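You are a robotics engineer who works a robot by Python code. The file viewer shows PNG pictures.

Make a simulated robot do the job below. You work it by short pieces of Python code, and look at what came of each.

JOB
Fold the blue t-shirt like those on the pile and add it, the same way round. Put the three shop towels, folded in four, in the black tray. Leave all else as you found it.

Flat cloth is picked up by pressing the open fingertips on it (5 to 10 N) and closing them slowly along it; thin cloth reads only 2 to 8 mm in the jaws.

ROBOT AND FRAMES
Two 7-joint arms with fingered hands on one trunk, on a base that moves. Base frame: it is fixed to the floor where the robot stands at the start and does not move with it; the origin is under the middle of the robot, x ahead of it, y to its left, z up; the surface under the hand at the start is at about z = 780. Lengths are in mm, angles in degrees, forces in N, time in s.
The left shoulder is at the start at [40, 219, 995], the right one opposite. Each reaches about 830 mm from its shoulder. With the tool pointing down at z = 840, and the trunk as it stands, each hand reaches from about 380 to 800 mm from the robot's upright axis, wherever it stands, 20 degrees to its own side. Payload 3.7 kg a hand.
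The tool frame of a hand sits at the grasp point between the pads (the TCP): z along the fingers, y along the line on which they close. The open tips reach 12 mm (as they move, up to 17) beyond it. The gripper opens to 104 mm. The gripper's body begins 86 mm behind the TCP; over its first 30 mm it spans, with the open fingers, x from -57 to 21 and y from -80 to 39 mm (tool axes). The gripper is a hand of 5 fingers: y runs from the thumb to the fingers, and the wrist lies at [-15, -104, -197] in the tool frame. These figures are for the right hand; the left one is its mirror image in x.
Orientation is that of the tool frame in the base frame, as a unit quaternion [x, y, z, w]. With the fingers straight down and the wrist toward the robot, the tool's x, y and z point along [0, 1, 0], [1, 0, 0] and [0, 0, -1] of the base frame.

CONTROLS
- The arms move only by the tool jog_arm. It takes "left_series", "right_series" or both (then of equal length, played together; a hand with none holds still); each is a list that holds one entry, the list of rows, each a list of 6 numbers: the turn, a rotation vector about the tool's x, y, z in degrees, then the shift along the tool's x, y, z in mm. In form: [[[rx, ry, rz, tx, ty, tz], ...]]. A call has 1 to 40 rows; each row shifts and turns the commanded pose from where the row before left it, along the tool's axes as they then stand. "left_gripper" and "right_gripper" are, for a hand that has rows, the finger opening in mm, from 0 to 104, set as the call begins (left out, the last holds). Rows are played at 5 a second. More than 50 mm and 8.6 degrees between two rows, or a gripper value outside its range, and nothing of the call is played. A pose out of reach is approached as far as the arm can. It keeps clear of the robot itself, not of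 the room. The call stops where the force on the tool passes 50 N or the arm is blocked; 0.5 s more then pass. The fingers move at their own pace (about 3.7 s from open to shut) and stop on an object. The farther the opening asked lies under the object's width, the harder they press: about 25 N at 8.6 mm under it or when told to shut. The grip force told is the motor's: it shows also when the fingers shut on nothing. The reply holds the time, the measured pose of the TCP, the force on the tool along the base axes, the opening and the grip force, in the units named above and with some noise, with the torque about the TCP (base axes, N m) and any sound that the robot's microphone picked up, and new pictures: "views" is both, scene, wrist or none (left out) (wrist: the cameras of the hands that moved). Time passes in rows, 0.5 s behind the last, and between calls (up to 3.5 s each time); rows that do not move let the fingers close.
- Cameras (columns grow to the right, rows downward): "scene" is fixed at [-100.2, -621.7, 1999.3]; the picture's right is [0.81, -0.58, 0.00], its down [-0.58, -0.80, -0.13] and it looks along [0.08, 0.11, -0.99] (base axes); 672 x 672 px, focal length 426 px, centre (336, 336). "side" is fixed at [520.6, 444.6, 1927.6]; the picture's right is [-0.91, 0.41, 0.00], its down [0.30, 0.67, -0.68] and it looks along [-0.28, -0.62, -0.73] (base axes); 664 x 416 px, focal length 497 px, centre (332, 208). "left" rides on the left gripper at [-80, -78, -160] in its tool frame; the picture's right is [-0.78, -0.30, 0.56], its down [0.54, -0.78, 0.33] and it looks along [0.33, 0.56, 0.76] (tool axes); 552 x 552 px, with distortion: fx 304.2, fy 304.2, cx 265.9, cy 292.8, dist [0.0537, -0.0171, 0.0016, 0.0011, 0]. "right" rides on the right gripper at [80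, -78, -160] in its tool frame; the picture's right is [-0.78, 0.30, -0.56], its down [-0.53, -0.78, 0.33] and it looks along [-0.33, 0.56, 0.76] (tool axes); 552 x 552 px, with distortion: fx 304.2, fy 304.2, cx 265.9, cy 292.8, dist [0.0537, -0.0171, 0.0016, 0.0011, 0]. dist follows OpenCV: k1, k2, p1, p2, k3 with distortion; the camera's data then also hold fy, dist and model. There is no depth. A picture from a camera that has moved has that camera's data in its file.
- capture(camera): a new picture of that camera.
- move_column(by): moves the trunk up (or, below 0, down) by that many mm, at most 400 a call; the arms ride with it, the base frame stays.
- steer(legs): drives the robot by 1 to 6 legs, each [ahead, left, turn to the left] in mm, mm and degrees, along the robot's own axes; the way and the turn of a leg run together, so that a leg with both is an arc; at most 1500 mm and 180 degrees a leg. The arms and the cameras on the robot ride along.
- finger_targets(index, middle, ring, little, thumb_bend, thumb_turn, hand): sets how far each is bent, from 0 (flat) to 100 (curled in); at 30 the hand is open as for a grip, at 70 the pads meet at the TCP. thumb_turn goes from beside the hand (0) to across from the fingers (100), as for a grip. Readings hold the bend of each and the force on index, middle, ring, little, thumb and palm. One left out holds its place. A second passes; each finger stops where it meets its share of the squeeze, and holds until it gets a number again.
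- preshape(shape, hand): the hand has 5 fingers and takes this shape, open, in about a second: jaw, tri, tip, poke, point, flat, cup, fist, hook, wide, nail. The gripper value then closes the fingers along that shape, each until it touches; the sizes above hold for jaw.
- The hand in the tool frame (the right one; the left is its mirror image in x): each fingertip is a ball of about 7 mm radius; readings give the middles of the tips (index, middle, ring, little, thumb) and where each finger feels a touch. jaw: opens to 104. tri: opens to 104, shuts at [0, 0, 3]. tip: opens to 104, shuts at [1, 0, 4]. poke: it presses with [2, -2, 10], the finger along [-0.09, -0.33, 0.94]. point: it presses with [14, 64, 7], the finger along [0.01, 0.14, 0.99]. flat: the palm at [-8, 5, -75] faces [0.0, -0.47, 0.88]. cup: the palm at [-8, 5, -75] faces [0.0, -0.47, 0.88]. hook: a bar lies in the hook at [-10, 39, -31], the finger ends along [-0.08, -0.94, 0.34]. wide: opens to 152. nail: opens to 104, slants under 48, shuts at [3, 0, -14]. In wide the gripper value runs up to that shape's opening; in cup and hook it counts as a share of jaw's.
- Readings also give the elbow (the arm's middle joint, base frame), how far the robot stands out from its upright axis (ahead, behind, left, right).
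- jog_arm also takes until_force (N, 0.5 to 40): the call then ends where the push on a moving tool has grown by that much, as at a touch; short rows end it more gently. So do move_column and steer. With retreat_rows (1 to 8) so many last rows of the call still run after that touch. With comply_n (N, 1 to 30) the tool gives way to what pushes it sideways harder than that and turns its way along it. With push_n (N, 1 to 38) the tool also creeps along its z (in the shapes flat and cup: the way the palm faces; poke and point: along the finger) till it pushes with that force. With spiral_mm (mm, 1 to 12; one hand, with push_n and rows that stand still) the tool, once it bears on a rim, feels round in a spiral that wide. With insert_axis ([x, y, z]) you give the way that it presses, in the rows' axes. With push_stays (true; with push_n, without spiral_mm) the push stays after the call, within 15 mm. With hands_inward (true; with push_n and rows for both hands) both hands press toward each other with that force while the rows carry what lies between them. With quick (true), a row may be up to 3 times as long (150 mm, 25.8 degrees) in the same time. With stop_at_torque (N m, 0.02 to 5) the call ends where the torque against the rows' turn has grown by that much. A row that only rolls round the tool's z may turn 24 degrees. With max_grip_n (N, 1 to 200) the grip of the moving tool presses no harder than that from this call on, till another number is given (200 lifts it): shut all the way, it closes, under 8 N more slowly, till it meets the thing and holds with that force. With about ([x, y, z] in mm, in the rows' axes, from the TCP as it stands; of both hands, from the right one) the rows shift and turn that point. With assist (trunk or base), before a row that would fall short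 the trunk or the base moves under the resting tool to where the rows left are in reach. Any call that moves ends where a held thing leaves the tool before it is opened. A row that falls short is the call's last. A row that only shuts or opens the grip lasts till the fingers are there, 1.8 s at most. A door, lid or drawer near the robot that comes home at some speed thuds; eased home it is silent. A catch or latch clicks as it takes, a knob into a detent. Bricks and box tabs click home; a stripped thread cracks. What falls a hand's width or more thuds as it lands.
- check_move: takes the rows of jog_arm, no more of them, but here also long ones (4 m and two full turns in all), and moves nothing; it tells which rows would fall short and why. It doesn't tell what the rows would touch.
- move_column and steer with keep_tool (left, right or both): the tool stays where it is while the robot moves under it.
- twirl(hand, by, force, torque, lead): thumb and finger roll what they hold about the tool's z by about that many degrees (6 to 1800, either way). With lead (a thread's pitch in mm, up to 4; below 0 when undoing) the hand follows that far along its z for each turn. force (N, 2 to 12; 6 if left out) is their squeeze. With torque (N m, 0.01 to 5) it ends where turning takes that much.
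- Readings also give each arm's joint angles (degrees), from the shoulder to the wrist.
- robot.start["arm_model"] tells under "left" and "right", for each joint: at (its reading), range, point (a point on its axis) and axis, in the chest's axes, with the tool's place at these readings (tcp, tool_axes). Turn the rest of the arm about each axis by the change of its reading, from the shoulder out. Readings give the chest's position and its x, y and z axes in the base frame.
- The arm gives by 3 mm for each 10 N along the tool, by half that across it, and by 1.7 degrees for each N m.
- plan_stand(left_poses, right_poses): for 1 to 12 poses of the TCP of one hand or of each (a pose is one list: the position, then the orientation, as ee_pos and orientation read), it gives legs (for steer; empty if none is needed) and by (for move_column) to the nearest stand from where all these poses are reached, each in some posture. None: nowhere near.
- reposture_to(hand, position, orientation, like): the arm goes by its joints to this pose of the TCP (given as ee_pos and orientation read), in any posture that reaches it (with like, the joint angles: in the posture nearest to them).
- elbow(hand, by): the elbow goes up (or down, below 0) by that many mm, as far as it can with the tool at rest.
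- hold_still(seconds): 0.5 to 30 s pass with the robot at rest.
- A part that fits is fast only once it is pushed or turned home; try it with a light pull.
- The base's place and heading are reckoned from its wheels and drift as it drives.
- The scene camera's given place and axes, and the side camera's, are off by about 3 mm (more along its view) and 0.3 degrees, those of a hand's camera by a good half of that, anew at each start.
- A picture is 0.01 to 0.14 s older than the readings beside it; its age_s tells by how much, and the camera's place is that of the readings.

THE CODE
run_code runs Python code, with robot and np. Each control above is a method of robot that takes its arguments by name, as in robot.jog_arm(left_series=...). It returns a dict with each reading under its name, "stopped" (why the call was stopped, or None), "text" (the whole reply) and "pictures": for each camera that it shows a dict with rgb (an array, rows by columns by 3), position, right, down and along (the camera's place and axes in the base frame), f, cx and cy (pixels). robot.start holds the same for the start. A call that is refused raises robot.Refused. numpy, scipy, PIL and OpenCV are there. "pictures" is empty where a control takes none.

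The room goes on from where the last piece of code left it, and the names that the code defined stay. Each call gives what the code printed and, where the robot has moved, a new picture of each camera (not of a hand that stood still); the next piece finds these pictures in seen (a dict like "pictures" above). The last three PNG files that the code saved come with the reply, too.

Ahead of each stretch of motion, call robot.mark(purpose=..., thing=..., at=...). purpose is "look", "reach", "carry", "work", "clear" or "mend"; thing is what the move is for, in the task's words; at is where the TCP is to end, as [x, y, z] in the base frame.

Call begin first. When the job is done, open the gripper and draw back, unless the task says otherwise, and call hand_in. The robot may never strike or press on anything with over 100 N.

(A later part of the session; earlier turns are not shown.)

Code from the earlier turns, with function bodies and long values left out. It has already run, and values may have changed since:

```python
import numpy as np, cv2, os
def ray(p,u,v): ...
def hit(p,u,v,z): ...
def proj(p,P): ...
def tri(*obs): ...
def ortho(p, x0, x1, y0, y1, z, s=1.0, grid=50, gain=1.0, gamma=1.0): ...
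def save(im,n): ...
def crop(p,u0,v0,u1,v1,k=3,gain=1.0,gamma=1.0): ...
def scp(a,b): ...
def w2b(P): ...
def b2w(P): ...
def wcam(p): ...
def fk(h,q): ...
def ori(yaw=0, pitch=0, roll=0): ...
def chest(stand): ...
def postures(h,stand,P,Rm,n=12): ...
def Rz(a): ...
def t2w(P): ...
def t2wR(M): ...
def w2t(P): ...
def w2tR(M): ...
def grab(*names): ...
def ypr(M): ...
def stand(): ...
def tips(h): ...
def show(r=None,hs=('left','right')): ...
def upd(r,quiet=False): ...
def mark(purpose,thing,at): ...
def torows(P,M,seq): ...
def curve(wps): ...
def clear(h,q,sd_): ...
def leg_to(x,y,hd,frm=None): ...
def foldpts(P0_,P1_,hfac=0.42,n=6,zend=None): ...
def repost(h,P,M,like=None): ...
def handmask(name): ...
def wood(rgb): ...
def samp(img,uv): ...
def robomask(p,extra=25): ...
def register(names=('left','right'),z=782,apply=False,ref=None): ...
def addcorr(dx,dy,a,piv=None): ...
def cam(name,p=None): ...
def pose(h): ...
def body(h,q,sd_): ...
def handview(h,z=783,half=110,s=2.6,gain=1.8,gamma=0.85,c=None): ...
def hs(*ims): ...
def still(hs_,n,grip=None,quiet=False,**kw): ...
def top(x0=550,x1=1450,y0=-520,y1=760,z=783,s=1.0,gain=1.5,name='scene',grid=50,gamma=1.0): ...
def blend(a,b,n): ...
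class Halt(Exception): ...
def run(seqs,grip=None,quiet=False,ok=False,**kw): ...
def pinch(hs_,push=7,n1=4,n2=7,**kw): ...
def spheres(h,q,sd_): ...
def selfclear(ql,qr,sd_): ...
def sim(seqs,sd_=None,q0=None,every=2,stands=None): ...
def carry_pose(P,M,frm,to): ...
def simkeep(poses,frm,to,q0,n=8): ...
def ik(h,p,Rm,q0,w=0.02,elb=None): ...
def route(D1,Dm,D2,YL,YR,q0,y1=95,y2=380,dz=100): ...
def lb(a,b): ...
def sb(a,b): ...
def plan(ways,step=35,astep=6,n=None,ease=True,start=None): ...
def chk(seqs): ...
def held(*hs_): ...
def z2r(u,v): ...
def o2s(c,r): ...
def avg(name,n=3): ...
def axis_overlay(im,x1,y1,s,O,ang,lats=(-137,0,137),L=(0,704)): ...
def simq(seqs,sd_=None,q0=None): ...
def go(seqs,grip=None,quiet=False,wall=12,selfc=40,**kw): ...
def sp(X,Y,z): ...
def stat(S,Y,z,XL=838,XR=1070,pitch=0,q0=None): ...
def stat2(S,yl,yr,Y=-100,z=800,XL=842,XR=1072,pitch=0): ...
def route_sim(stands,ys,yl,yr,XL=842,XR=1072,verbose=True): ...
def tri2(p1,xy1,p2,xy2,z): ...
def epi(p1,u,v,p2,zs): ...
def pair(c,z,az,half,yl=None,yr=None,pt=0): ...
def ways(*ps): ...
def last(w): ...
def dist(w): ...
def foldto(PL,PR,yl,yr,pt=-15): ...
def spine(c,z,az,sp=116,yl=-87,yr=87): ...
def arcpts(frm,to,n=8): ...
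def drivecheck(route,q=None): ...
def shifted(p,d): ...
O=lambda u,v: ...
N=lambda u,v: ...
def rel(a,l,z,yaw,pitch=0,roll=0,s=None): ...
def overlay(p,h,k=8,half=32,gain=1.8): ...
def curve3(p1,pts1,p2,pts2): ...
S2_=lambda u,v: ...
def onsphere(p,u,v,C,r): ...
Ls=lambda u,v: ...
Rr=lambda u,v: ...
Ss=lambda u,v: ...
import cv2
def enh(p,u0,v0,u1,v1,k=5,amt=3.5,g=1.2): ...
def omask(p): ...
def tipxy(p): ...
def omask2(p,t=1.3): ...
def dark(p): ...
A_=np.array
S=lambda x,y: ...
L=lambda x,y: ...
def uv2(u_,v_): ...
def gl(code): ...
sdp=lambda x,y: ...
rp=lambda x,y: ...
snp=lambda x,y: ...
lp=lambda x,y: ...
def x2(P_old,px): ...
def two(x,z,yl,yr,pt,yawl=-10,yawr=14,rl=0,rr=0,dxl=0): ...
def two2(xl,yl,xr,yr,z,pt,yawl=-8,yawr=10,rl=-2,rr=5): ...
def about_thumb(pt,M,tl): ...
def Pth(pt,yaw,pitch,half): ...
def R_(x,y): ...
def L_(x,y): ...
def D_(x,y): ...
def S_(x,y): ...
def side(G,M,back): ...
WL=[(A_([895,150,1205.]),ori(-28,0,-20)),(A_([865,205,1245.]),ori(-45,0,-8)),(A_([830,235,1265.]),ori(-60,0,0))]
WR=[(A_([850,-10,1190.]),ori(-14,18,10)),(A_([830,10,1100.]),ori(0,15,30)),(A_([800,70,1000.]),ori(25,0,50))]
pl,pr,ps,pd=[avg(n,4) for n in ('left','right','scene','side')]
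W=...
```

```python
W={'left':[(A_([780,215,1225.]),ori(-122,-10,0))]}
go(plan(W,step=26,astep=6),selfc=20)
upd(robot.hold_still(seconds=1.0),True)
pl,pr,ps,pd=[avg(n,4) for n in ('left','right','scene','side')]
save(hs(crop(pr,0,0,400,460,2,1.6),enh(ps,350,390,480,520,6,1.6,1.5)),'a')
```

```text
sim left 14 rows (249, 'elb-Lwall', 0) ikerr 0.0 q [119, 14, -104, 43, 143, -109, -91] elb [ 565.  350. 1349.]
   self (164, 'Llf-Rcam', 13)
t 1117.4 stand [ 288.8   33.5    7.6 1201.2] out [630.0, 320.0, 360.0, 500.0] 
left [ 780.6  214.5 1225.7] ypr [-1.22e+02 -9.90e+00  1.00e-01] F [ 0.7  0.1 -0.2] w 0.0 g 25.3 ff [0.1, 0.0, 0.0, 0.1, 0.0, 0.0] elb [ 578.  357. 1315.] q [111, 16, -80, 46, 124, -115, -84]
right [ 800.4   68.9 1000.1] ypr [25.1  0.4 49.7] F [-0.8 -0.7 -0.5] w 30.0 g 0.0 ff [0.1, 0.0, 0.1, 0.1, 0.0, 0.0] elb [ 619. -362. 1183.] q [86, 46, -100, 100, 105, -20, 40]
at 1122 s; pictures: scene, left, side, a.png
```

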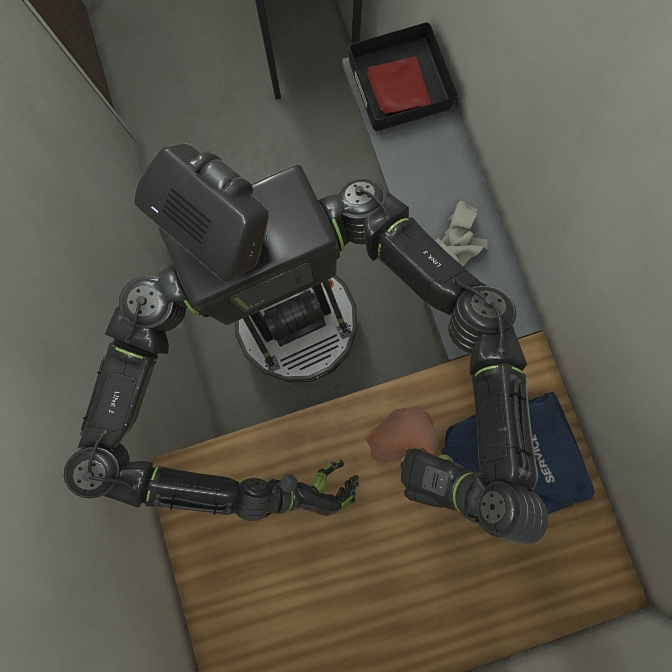

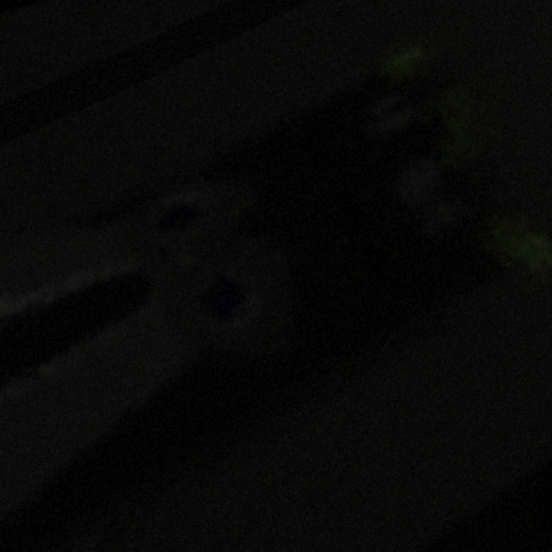

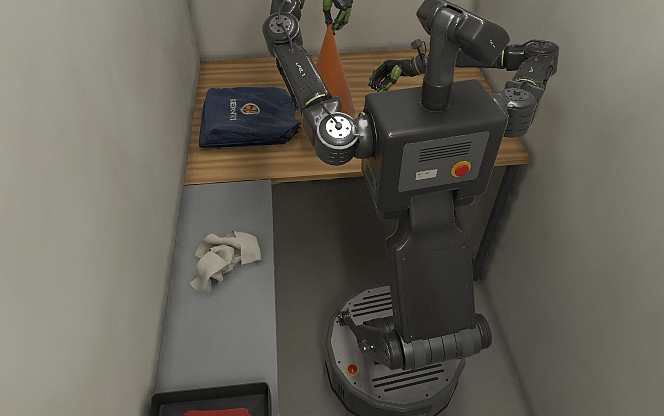

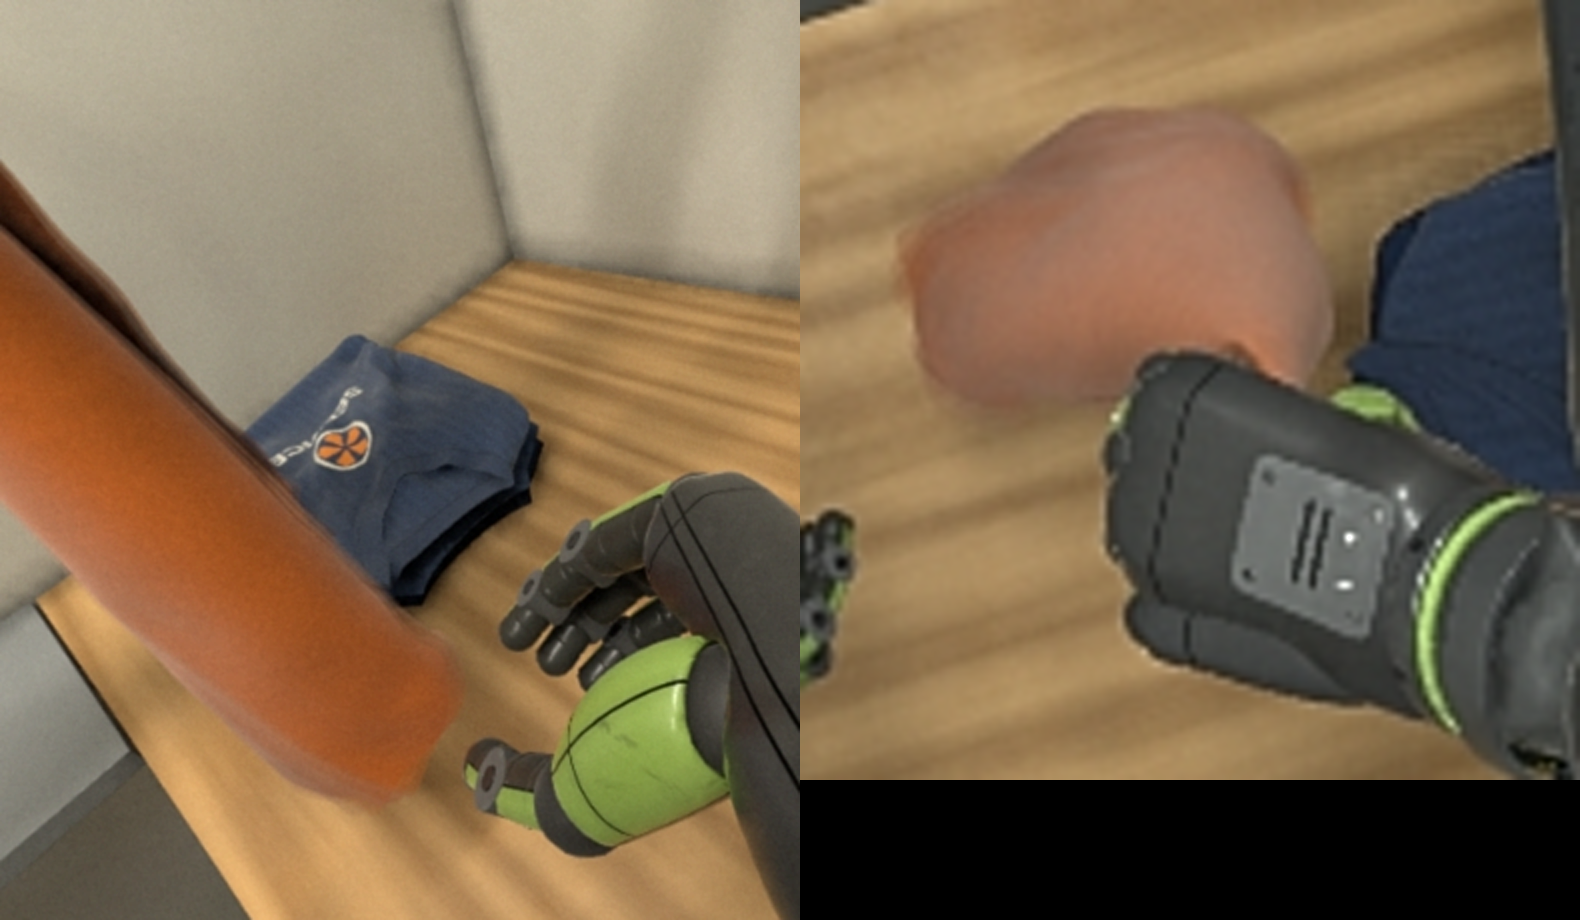

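```python
ims=[]
for i in range(3):
    upd(robot.hold_still(seconds=0.6),True)
    pr,ps=grab('right','scene');ims.append(np.vstack([crop(pr,0,60,280,430,1,1.7)[:, :280],crop(ps,355,395,448,480,3,1.6)[:, :279].repeat(1,0)[:, :279].copy() if False else np.pad(crop(ps,355,395,448,480,3,1.6),((0,0),(0,1),(0,0)))]))
save(cv2.resize(hs(*ims),None,fx=1.5,fy=1.5),'a')
```

```text
at 1124 s; pictures: scene, side, a.png
```

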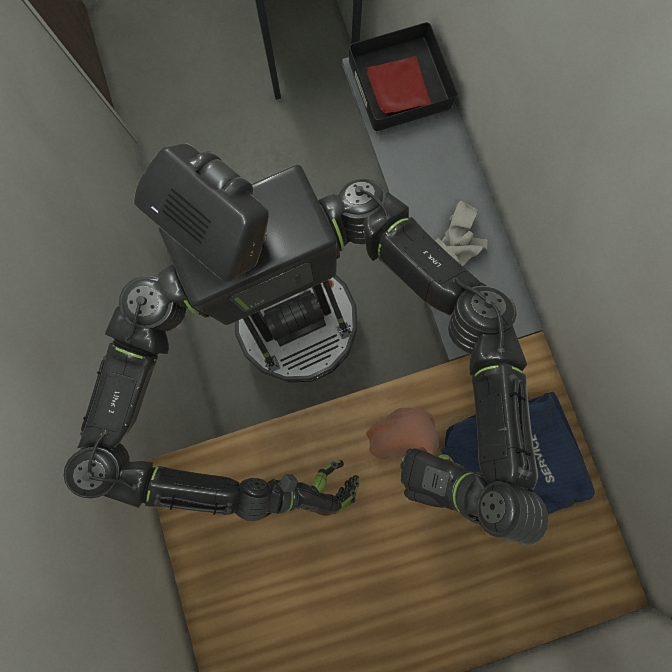

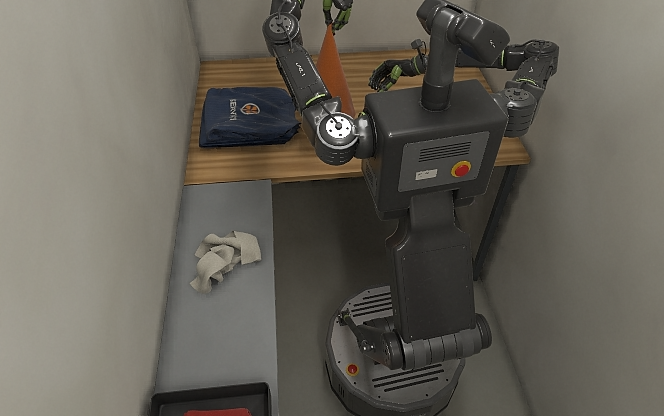

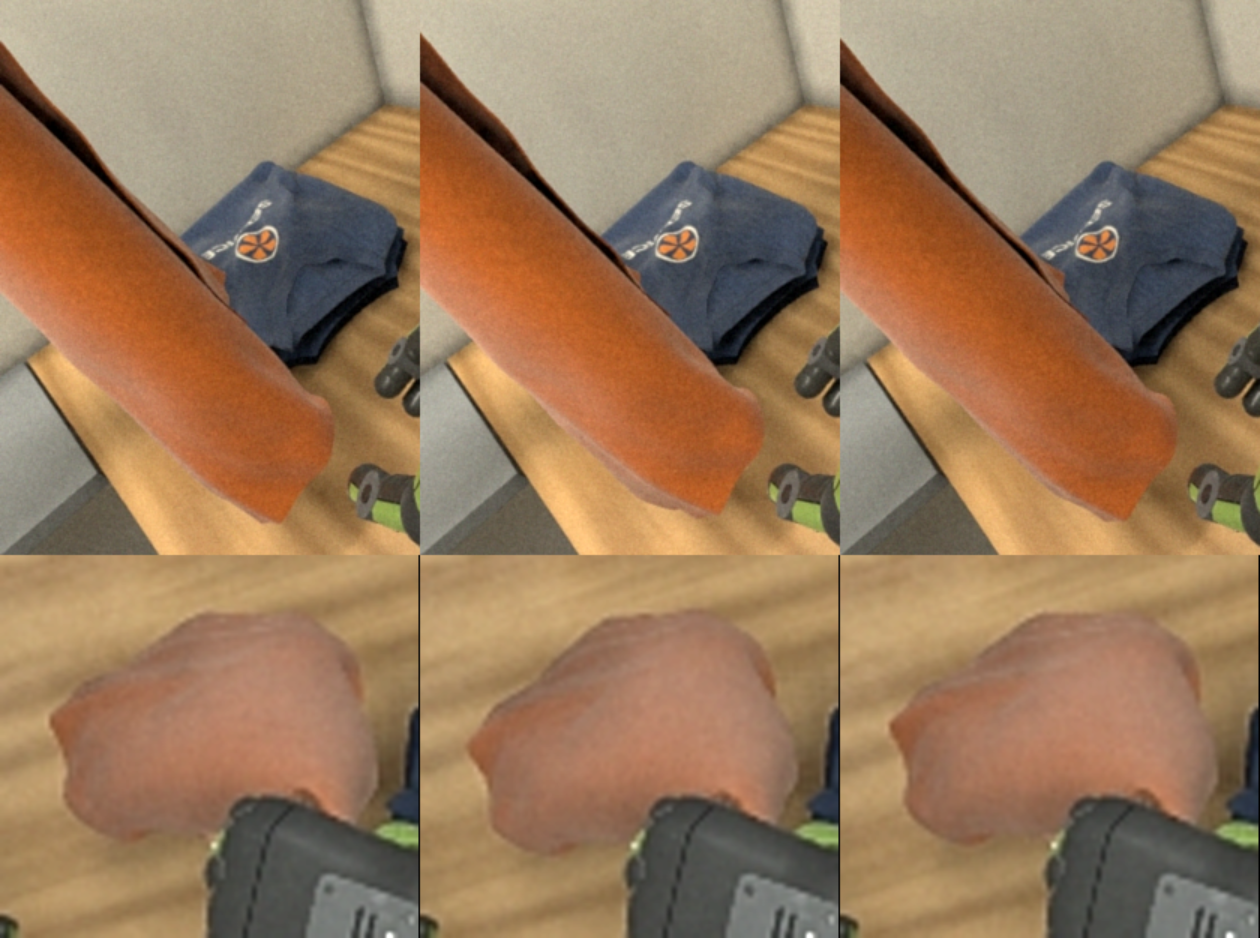

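```python
pr,ps,pd=grab('right','scene','side')
save(hs(enh(pr,0,80,260,430,3,1.8,1.8),enh(ps,355,395,448,480,9,1.8,1.6)),'a')
save(enh(pd,290,0,380,140,7,1.6,1.5),'b')
```

```text
at 1124 s; pictures: a.png, b.png
```

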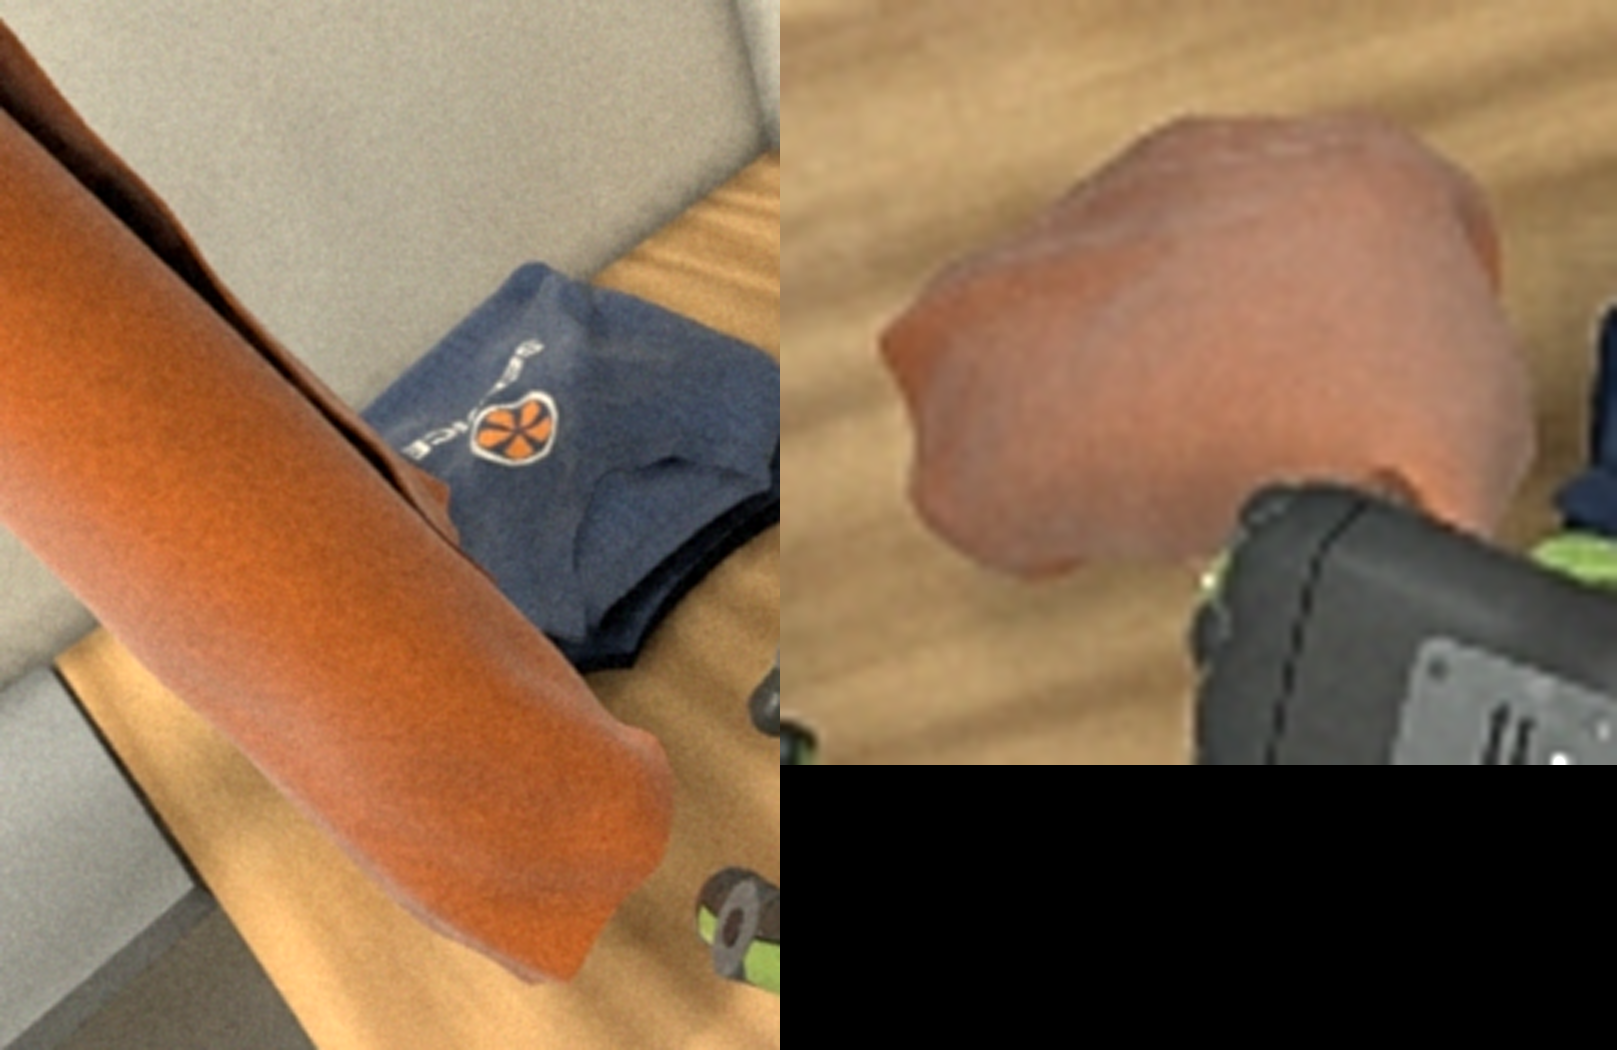

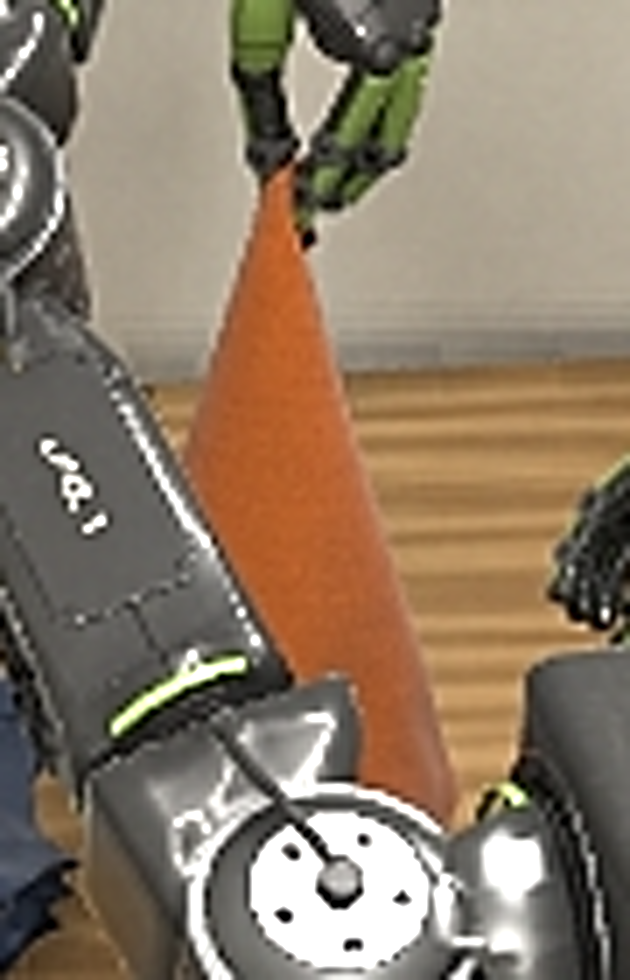

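```python
pr0=pr
print('tip',tri((pr,190,406.5),(ps,365.5,433.2)))
W={'right':[(A_([860,85,1000.]),ori(35,0,52)),(A_([895,135,1000.]),ori(48,0,55))]}
go(plan(W,step=22),selfc=20)
pr,ps,pd=grab('right','scene','side')
save(hs(enh(pr,0,0,330,480,2,1.5,1.8),enh(ps,340,395,448,520,7,1.5,1.6)),'a')
```

```text
tip (array([743.3, 136.1, 909.2]), [0.7, 0.7])
sim right 8 rows (59, 'elb-Rwall', 0) ikerr 3.8 q [80, 0, -75, 8, 138, -77, -26] elb [ 664. -115. 1150.]
   self (165, 'Llf-Rcam', 7)
Traceback (most recent call last):
  File "code378", line 4, in <module>
    go(plan(W,step=22),selfc=20)
    ~~^^^^^^^^^^^^^^^^^^^^^^^^^^
  File "code121", line 11, in go
    if c<wall or s_<selfc or e>1.5: raise Halt('predicted too tight')
                                    ^^^^^^^^^^^^^^^^^^^^^^^^^^^^^^^^^
Halt: predicted too tight
at 1124 s; pictures: none, as the robot has not moved
```

```python
def S_(x,y): return (355+(x-780+.5)/9-.5,395+(y+.5)/9-.5)
for q in [(878,347),(915,500),(1040,572),(1200,560),(1190,120),(1380,120),(1500,250),(1530,420)]:
    print(q,[hit(ps,*S_(*q),z).round().tolist() for z in (920,960,1020)])
for q in [(445,485),(650,735),(180,220),(60,80)]:
    o,d=ray(pr0,q[0]/3,80+q[1]/3);print(q,[(o+d*(y-o[1])/d[1]).round().tolist() for y in (160,200,240,280)])
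```

```text
(878, 347) [[741.0, 135.0, 920.0], [737.0, 134.0, 960.0], [730.0, 132.0, 1020.0]]
(915, 500) [[783.0, 132.0, 920.0], [777.0, 131.0, 960.0], [768.0, 129.0, 1020.0]]
(1040, 572) [[812.0, 159.0, 920.0], [805.0, 156.0, 960.0], [794.0, 153.0, 1020.0]]
(1200, 560) [[822.0, 202.0, 920.0], [815.0, 198.0, 960.0], [804.0, 192.0, 1020.0]]
(1190, 120) [[709.0, 237.0, 920.0], [706.0, 232.0, 960.0], [701.0, 224.0, 1020.0]]
(1380, 120) [[725.0, 288.0, 920.0], [721.0, 281.0, 960.0], [716.0, 270.0, 1020.0]]
(1500, 250) [[769.0, 308.0, 920.0], [763.0, 300.0, 960.0], [755.0, 288.0, 1020.0]]
(1530, 420) [[815.0, 300.0, 920.0], [807.0, 293.0, 960.0], [797.0, 281.0, 1020.0]]
(445, 485) [[803.0, 160.0, 1051.0], [812.0, 200.0, 1026.0], [822.0, 240.0, 1002.0], [831.0, 280.0, 978.0]]
(650, 735) [[811.0, 160.0, 937.0], [822.0, 200.0, 888.0], [834.0, 240.0, 840.0], [845.0, 280.0, 791.0]]
(180, 220) [[792.0, 160.0, 1117.0], [799.0, 200.0, 1107.0], [806.0, 240.0, 1097.0], [814.0, 280.0, 1086.0]]
(60, 80) [[791.0, 160.0, 1139.0], [798.0, 200.0, 1133.0], [805.0, 240.0, 1127.0], [811.0, 280.0, 1122.0]]
at 1124 s; pictures: none, as the robot has not moved
```

```python
M1=ori(15,0,55)
W={'right':[(A_([838,115,965.]),M1),(A_([830,152,950.]),M1),(A_([790,152,948.]),M1),(A_([745,156,948.]),M1),(A_([715,150,952.]),M1),(A_([735,80,975.]),ori(22,0,55))]}
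sq=plan(W,step=14)
go(sq,selfc=20)
upd(robot.hold_still(seconds=1.0),True)
pr,ps,pd=grab('right','scene','side')
save(hs(enh(pr,0,0,400,480,2,1.5,1.8),enh(ps,340,390,458,510,7,1.5,1.6)),'a')
```

```text
sim right 26 rows (48, 'elb-Rwall', 25) ikerr 0.1 q [99, 44, -127, 112, 139, 6, 15] elb [ 620. -352. 1229.]
   self (151, 'Llf-Rcam', 8)
t 1130.5 stand [ 288.8   33.5    7.6 1201.7] out [630.0, 310.0, 360.0, 520.0] 
left [ 780.5  214.5 1225.3] ypr [-1.219e+02 -9.900e+00  1.000e-01] F [ 0.6 -0.3 -0.1] w 0.0 g 25.2 ff [0.0, 0.1, 0.0, 0.1, 0.1, 0.0] elb [ 578.  358. 1315.] q [111, 16, -80, 46, 124, -115, -84]
right [734.2  81.1 975.4] ypr [21.2 -0.8 55. ] F [-0.2 -0.3 -0.5] w 30.0 g 0.0 ff [0.0, 0.0, 0.0, 0.0, 0.0, 0.1] elb [ 599. -381. 1146.] q [76, 50, -97, 113, 61, -16, 82]
at 1133 s; pictures: scene, right, side, a.png
```

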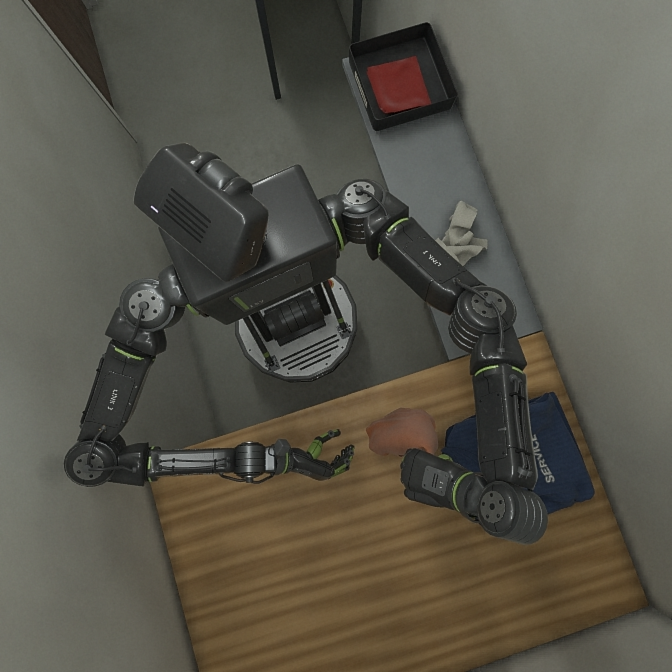

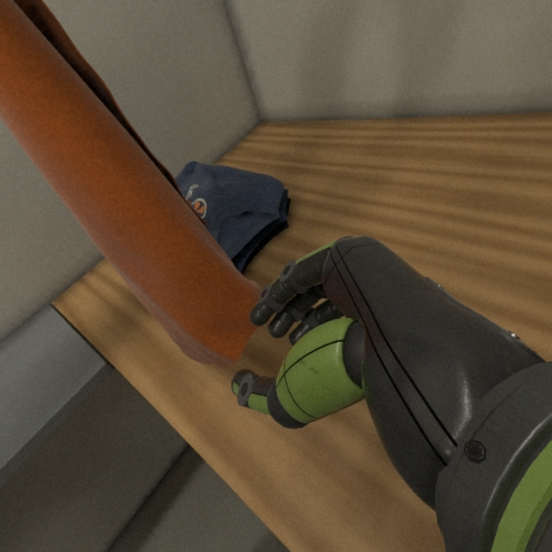

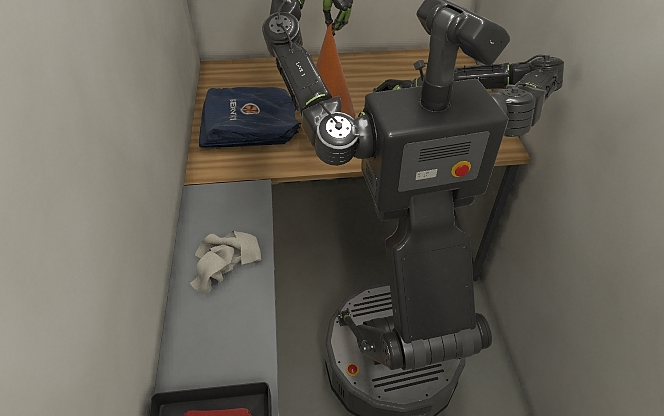

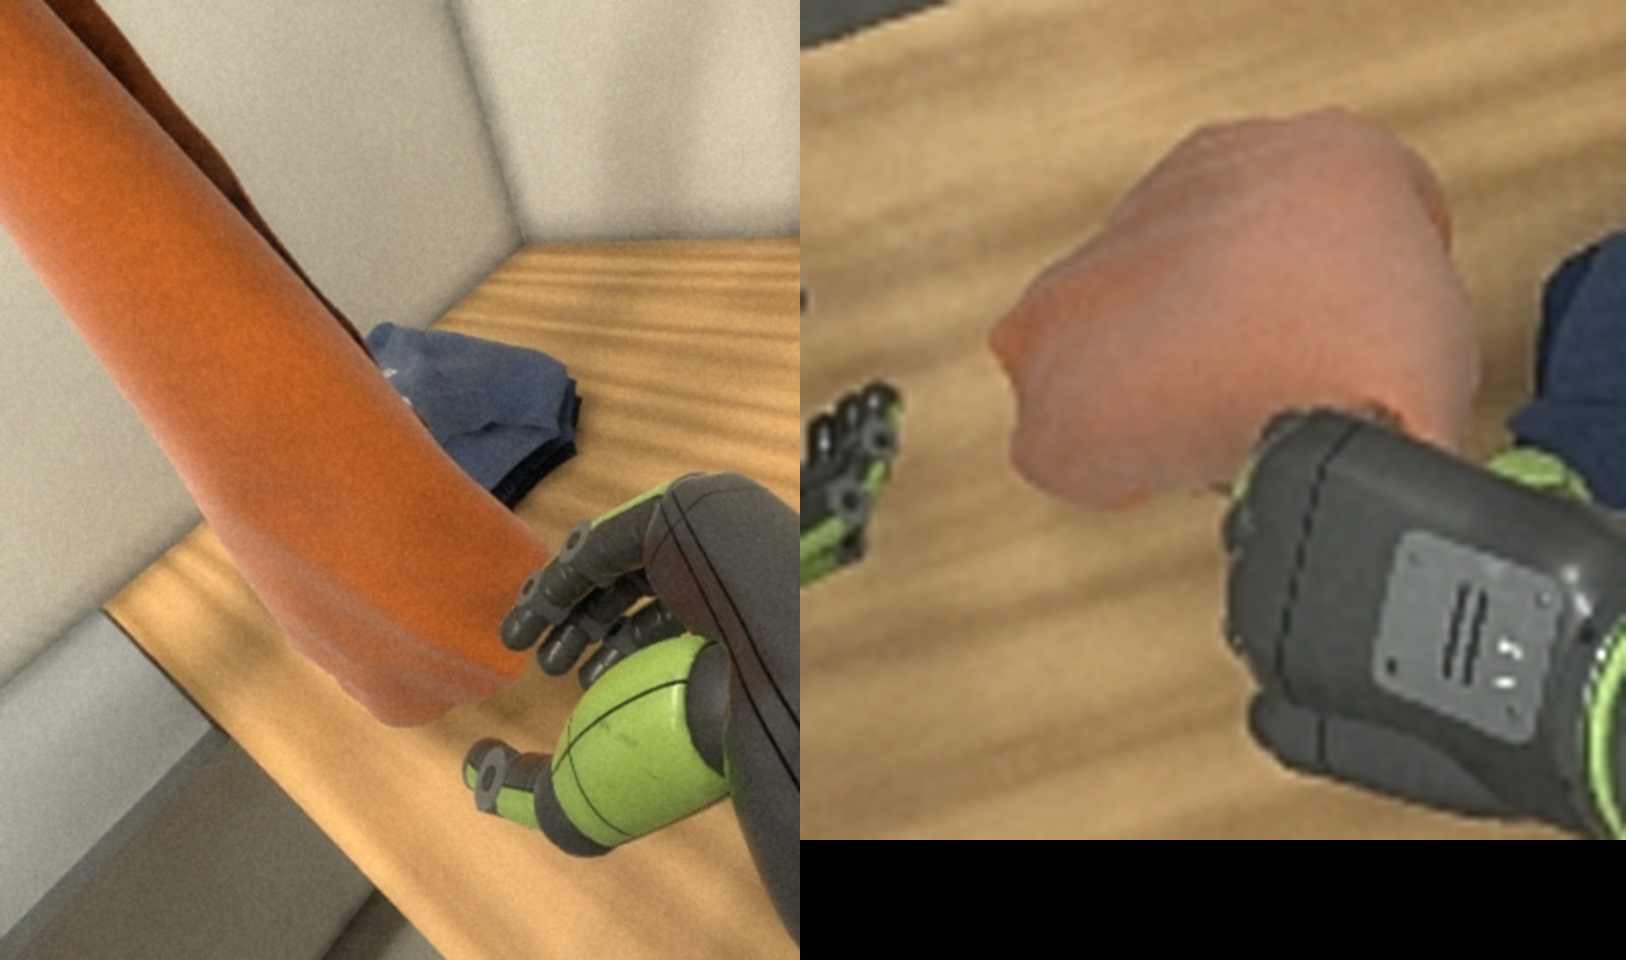

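```python
for P in [(760,215,790),(740,250,790),(720,260,800),(780,260,790)]:
    print(P,proj(pr,A_(P,float)).round(),proj(pd,A_(P,float)).round(),proj(ps,A_(P,float)).round())
save(hs(enh(pd,290,80,380,170,8,1.6,1.5),enh(pr,120,250,300,430,4,1.6,1.9)),'a')
for P,y,p in [((770,205,1275),-115,-15),((760,200,1275),-120,-20),((750,190,1280),-120,-25),((770,205,1280),-110,-10)]:
    W={'left':[(A_(P,float),ori(y,p,0))]}
    q,t,c,s_,e=simq(plan(W,step=26));print(P,y,p,t)
```

```text
(760, 215, 790) [247. 359.] [331. 148.] [391. 426.]
(740, 250, 790) [221. 359.] [321. 152.] [401. 415.]
(720, 260, 800) [203. 364.] [319. 154.] [403. 408.]
(780, 260, 790) [234. 334.] [318. 145.] [409. 428.]
(770, 205, 1275) -115 -15 sim left 4 rows (306, 'elb-Lwall', 0) ikerr 0.0 q [125, 11, -105, 41, 143, -110, -83] elb [ 551.  333. 1380.]
   self (163, 'Lelb-head', 3)

(760, 200, 1275) -120 -20 sim left 4 rows (305, 'elb-Lwall', 0) ikerr 0.0 q [129, 11, -109, 48, 143, -108, -86] elb [ 541.  333. 1394.]
   self (155, 'Lelb-head', 3)

(750, 190, 1280) -120 -25 sim left 4 rows (304, 'elb-Lwall', 0) ikerr 0.0 q [132, 10, -111, 53, 142, -105, -83] elb [ 530.  329. 1409.]
   self (143, 'Lelb-head', 3)

(770, 205, 1280) -110 -10 sim left 4 rows (305, 'elb-Lwall', 0) ikerr 0.0 q [123, 12, -101, 40, 143, -110, -78] elb [ 554.  342. 1371.]
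   self (174, 'Lelb-head', 3)
at 1133 s; pictures: a.png
```

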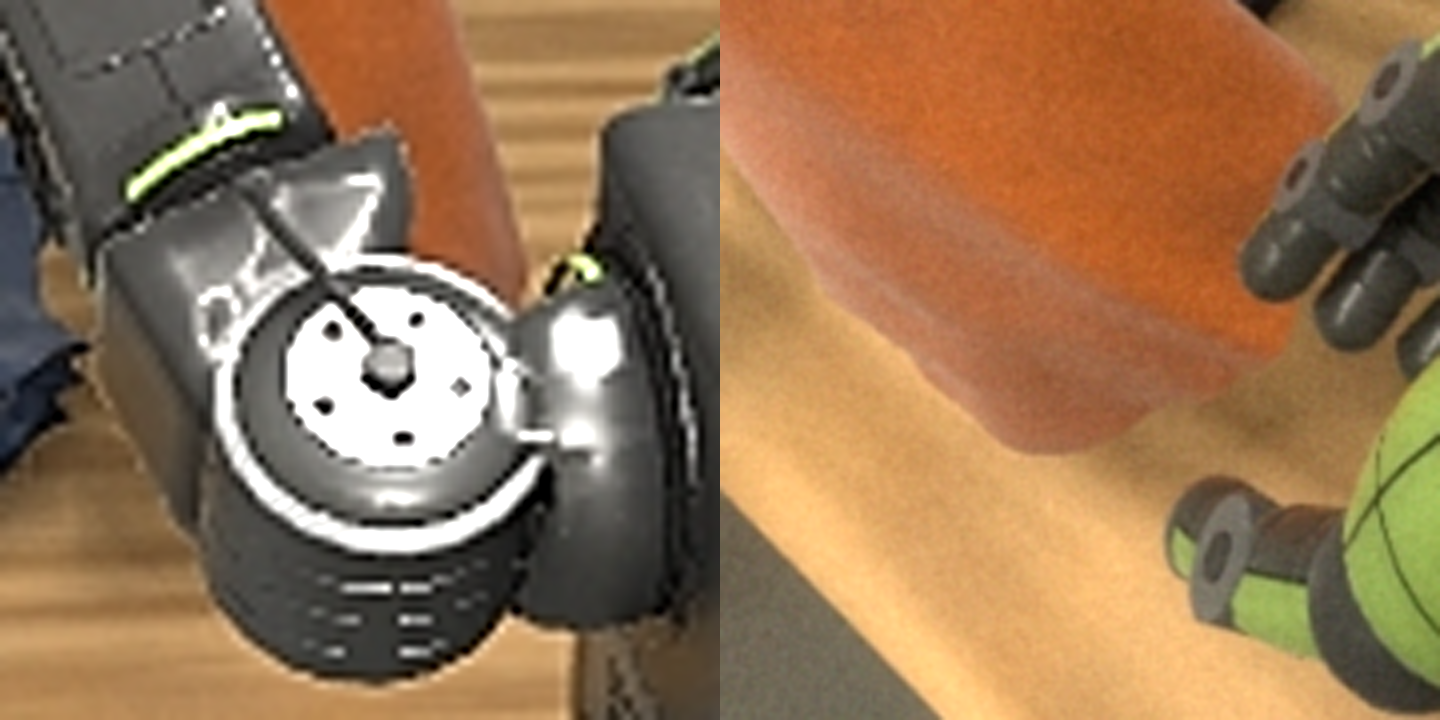

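```python
W={'left':[(A_([760,205,1290.]),ori(-118,-20,0))],'right':[(A_([790,60,950.]),ori(18,0,70))]}
go(plan(W,step=16),selfc=20)
upd(robot.hold_still(seconds=1.0),True)
pr,ps,pd,pl=grab('right','scene','side','left')
save(hs(enh(pr,0,0,400,480,2,1.5,1.8),enh(ps,340,385,468,510,7,1.5,1.6)),'a')
```

```text
sim left 6 rows (305, 'elb-Lwall', 0) ikerr 0.0 q [129, 10, -109, 44, 143, -110, -85] elb [ 540.  327. 1397.]
sim right 6 rows (33, 'elb-Rwall', 0) ikerr 0.0 q [85, 45, -121, 95, 60, 20, 97] elb [ 618. -354. 1171.]
   self (149, 'Lelb-head', 5)
t 1136.2 stand [ 288.7   33.5    7.6 1201.6] out [580.0, 320.0, 340.0, 500.0] 
left [ 760.5  205.4 1290.5] ypr [-1.18e+02 -2.02e+01 -1.00e-01] F [ 0.9 -0.1 -0.3] w 0.0 g 25.0 ff [0.0, 0.0, 0.0, 0.0, 0.0, 0.1] elb [ 554.  337. 1374.] q [123, 13, -90, 46, 128, -115, -79]
right [790.4  60.6 949.9] ypr [18.4  0.2 69.8] F [-0.4 -0.3 -0.4] w 30.0 g 0.0 ff [0.1, 0.0, 0.0, 0.0, 0.0, 0.0] elb [ 628. -349. 1185.] q [89, 42, -127, 96, 69, 22, 90]
at 1138 s; pictures: scene, right, left, side, a.png
```

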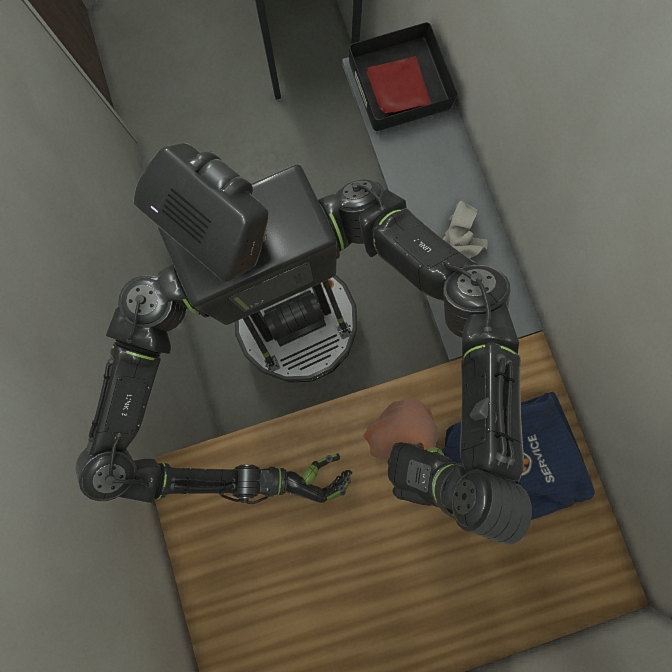

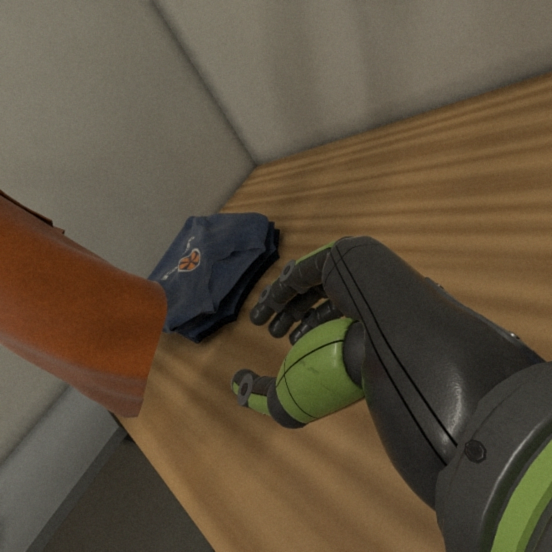

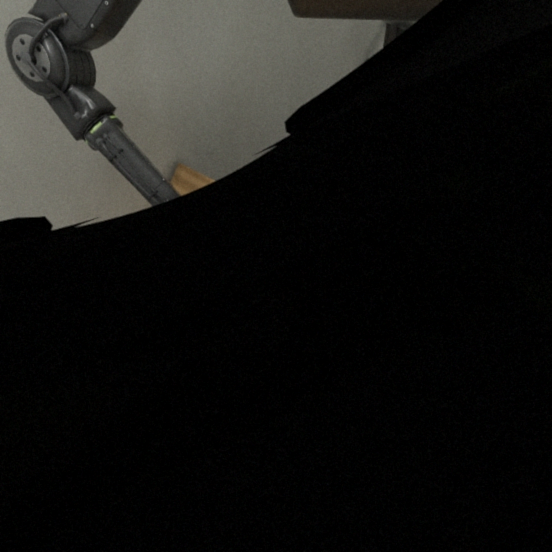

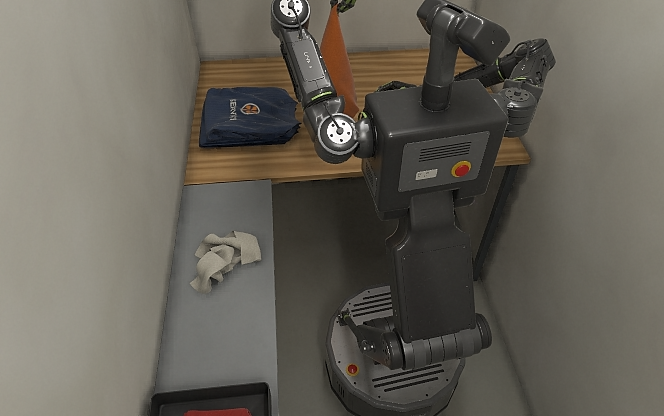

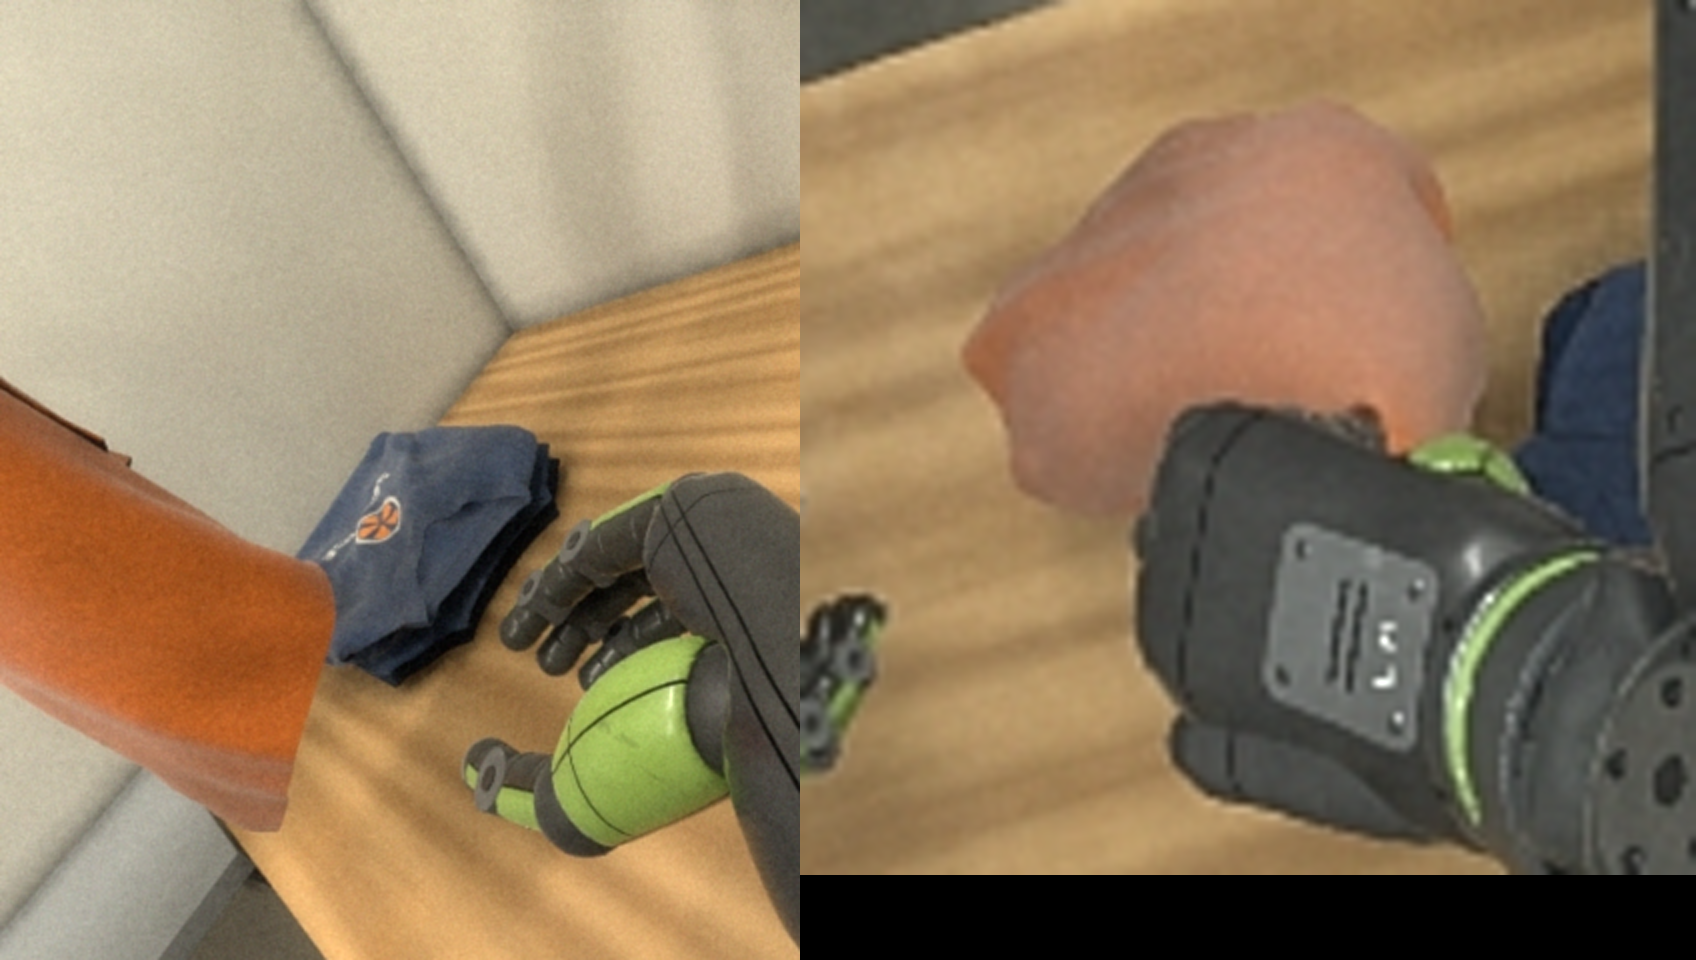

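```python
def S_(x,y): return (340+(x-800+.5)/7-.5,385+(y+.5)/7-.5)
sil=[S_(*q) for q in [(965,355),(1000,295),(1070,235),(1130,165),(1190,122),(1260,115),(1320,100),(1400,145),(1445,210),(1485,340)]]
for q in [(288,800),(275,828),(245,825),(200,797),(140,757),(330,640),(325,575)]:
    print(q,curve3(pr,[(q[0]/2,q[1]/2)],ps,sil), curve3(pr,[(q[0]/2,q[1]/2)],ps,[S_(*a) for a in [(965,355),(1005,410),(1015,470),(1070,510),(1140,515)]]))
print(pr['position'].round(),pose('left')[0])
save(hs(enh(pr,0,150,220,450,4,2.2,1.9),enh(pd,300,0,380,140,7,1.6,1.5)),'a')
```

```text
(288, 800) [(array([720.4, 162.1, 935.2]), 0.0)] [(array([732.9, 125.7, 958.4]), 14.6)]
(275, 828) [(array([701.2, 205.2, 906.3]), 0.2)] [(array([728.5, 124.2, 958.2]), 23.8)]
(245, 825) [(array([692.2, 230.9, 906.1]), 1.2)] [(array([726.5, 123.6, 968.7]), 25.6)]
(200, 797) [(array([700.9, 195.9, 950.6]), 0.0)] [(array([726.2, 123.7, 986.5]), 22.0)]
(140, 757) [(array([708.2, 175.4, 988.5]), 0.0)] [(array([ 726.2,  123.9, 1008.3]), 16.8)]
(330, 640) [(array([795. , 310.5, 895.6]), 0.4)] [(array([777. , 131. , 979.6]), 0.2)]
(325, 575) [(array([809.5, 302.3, 929.3]), 30.2)] [(array([797.5, 150.8, 989.2]), 0.0)]
[ 756.  -82. 1079.] [ 760.21102496  204.98807061 1290.5       ]
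at 1138 s; pictures: a.png
```

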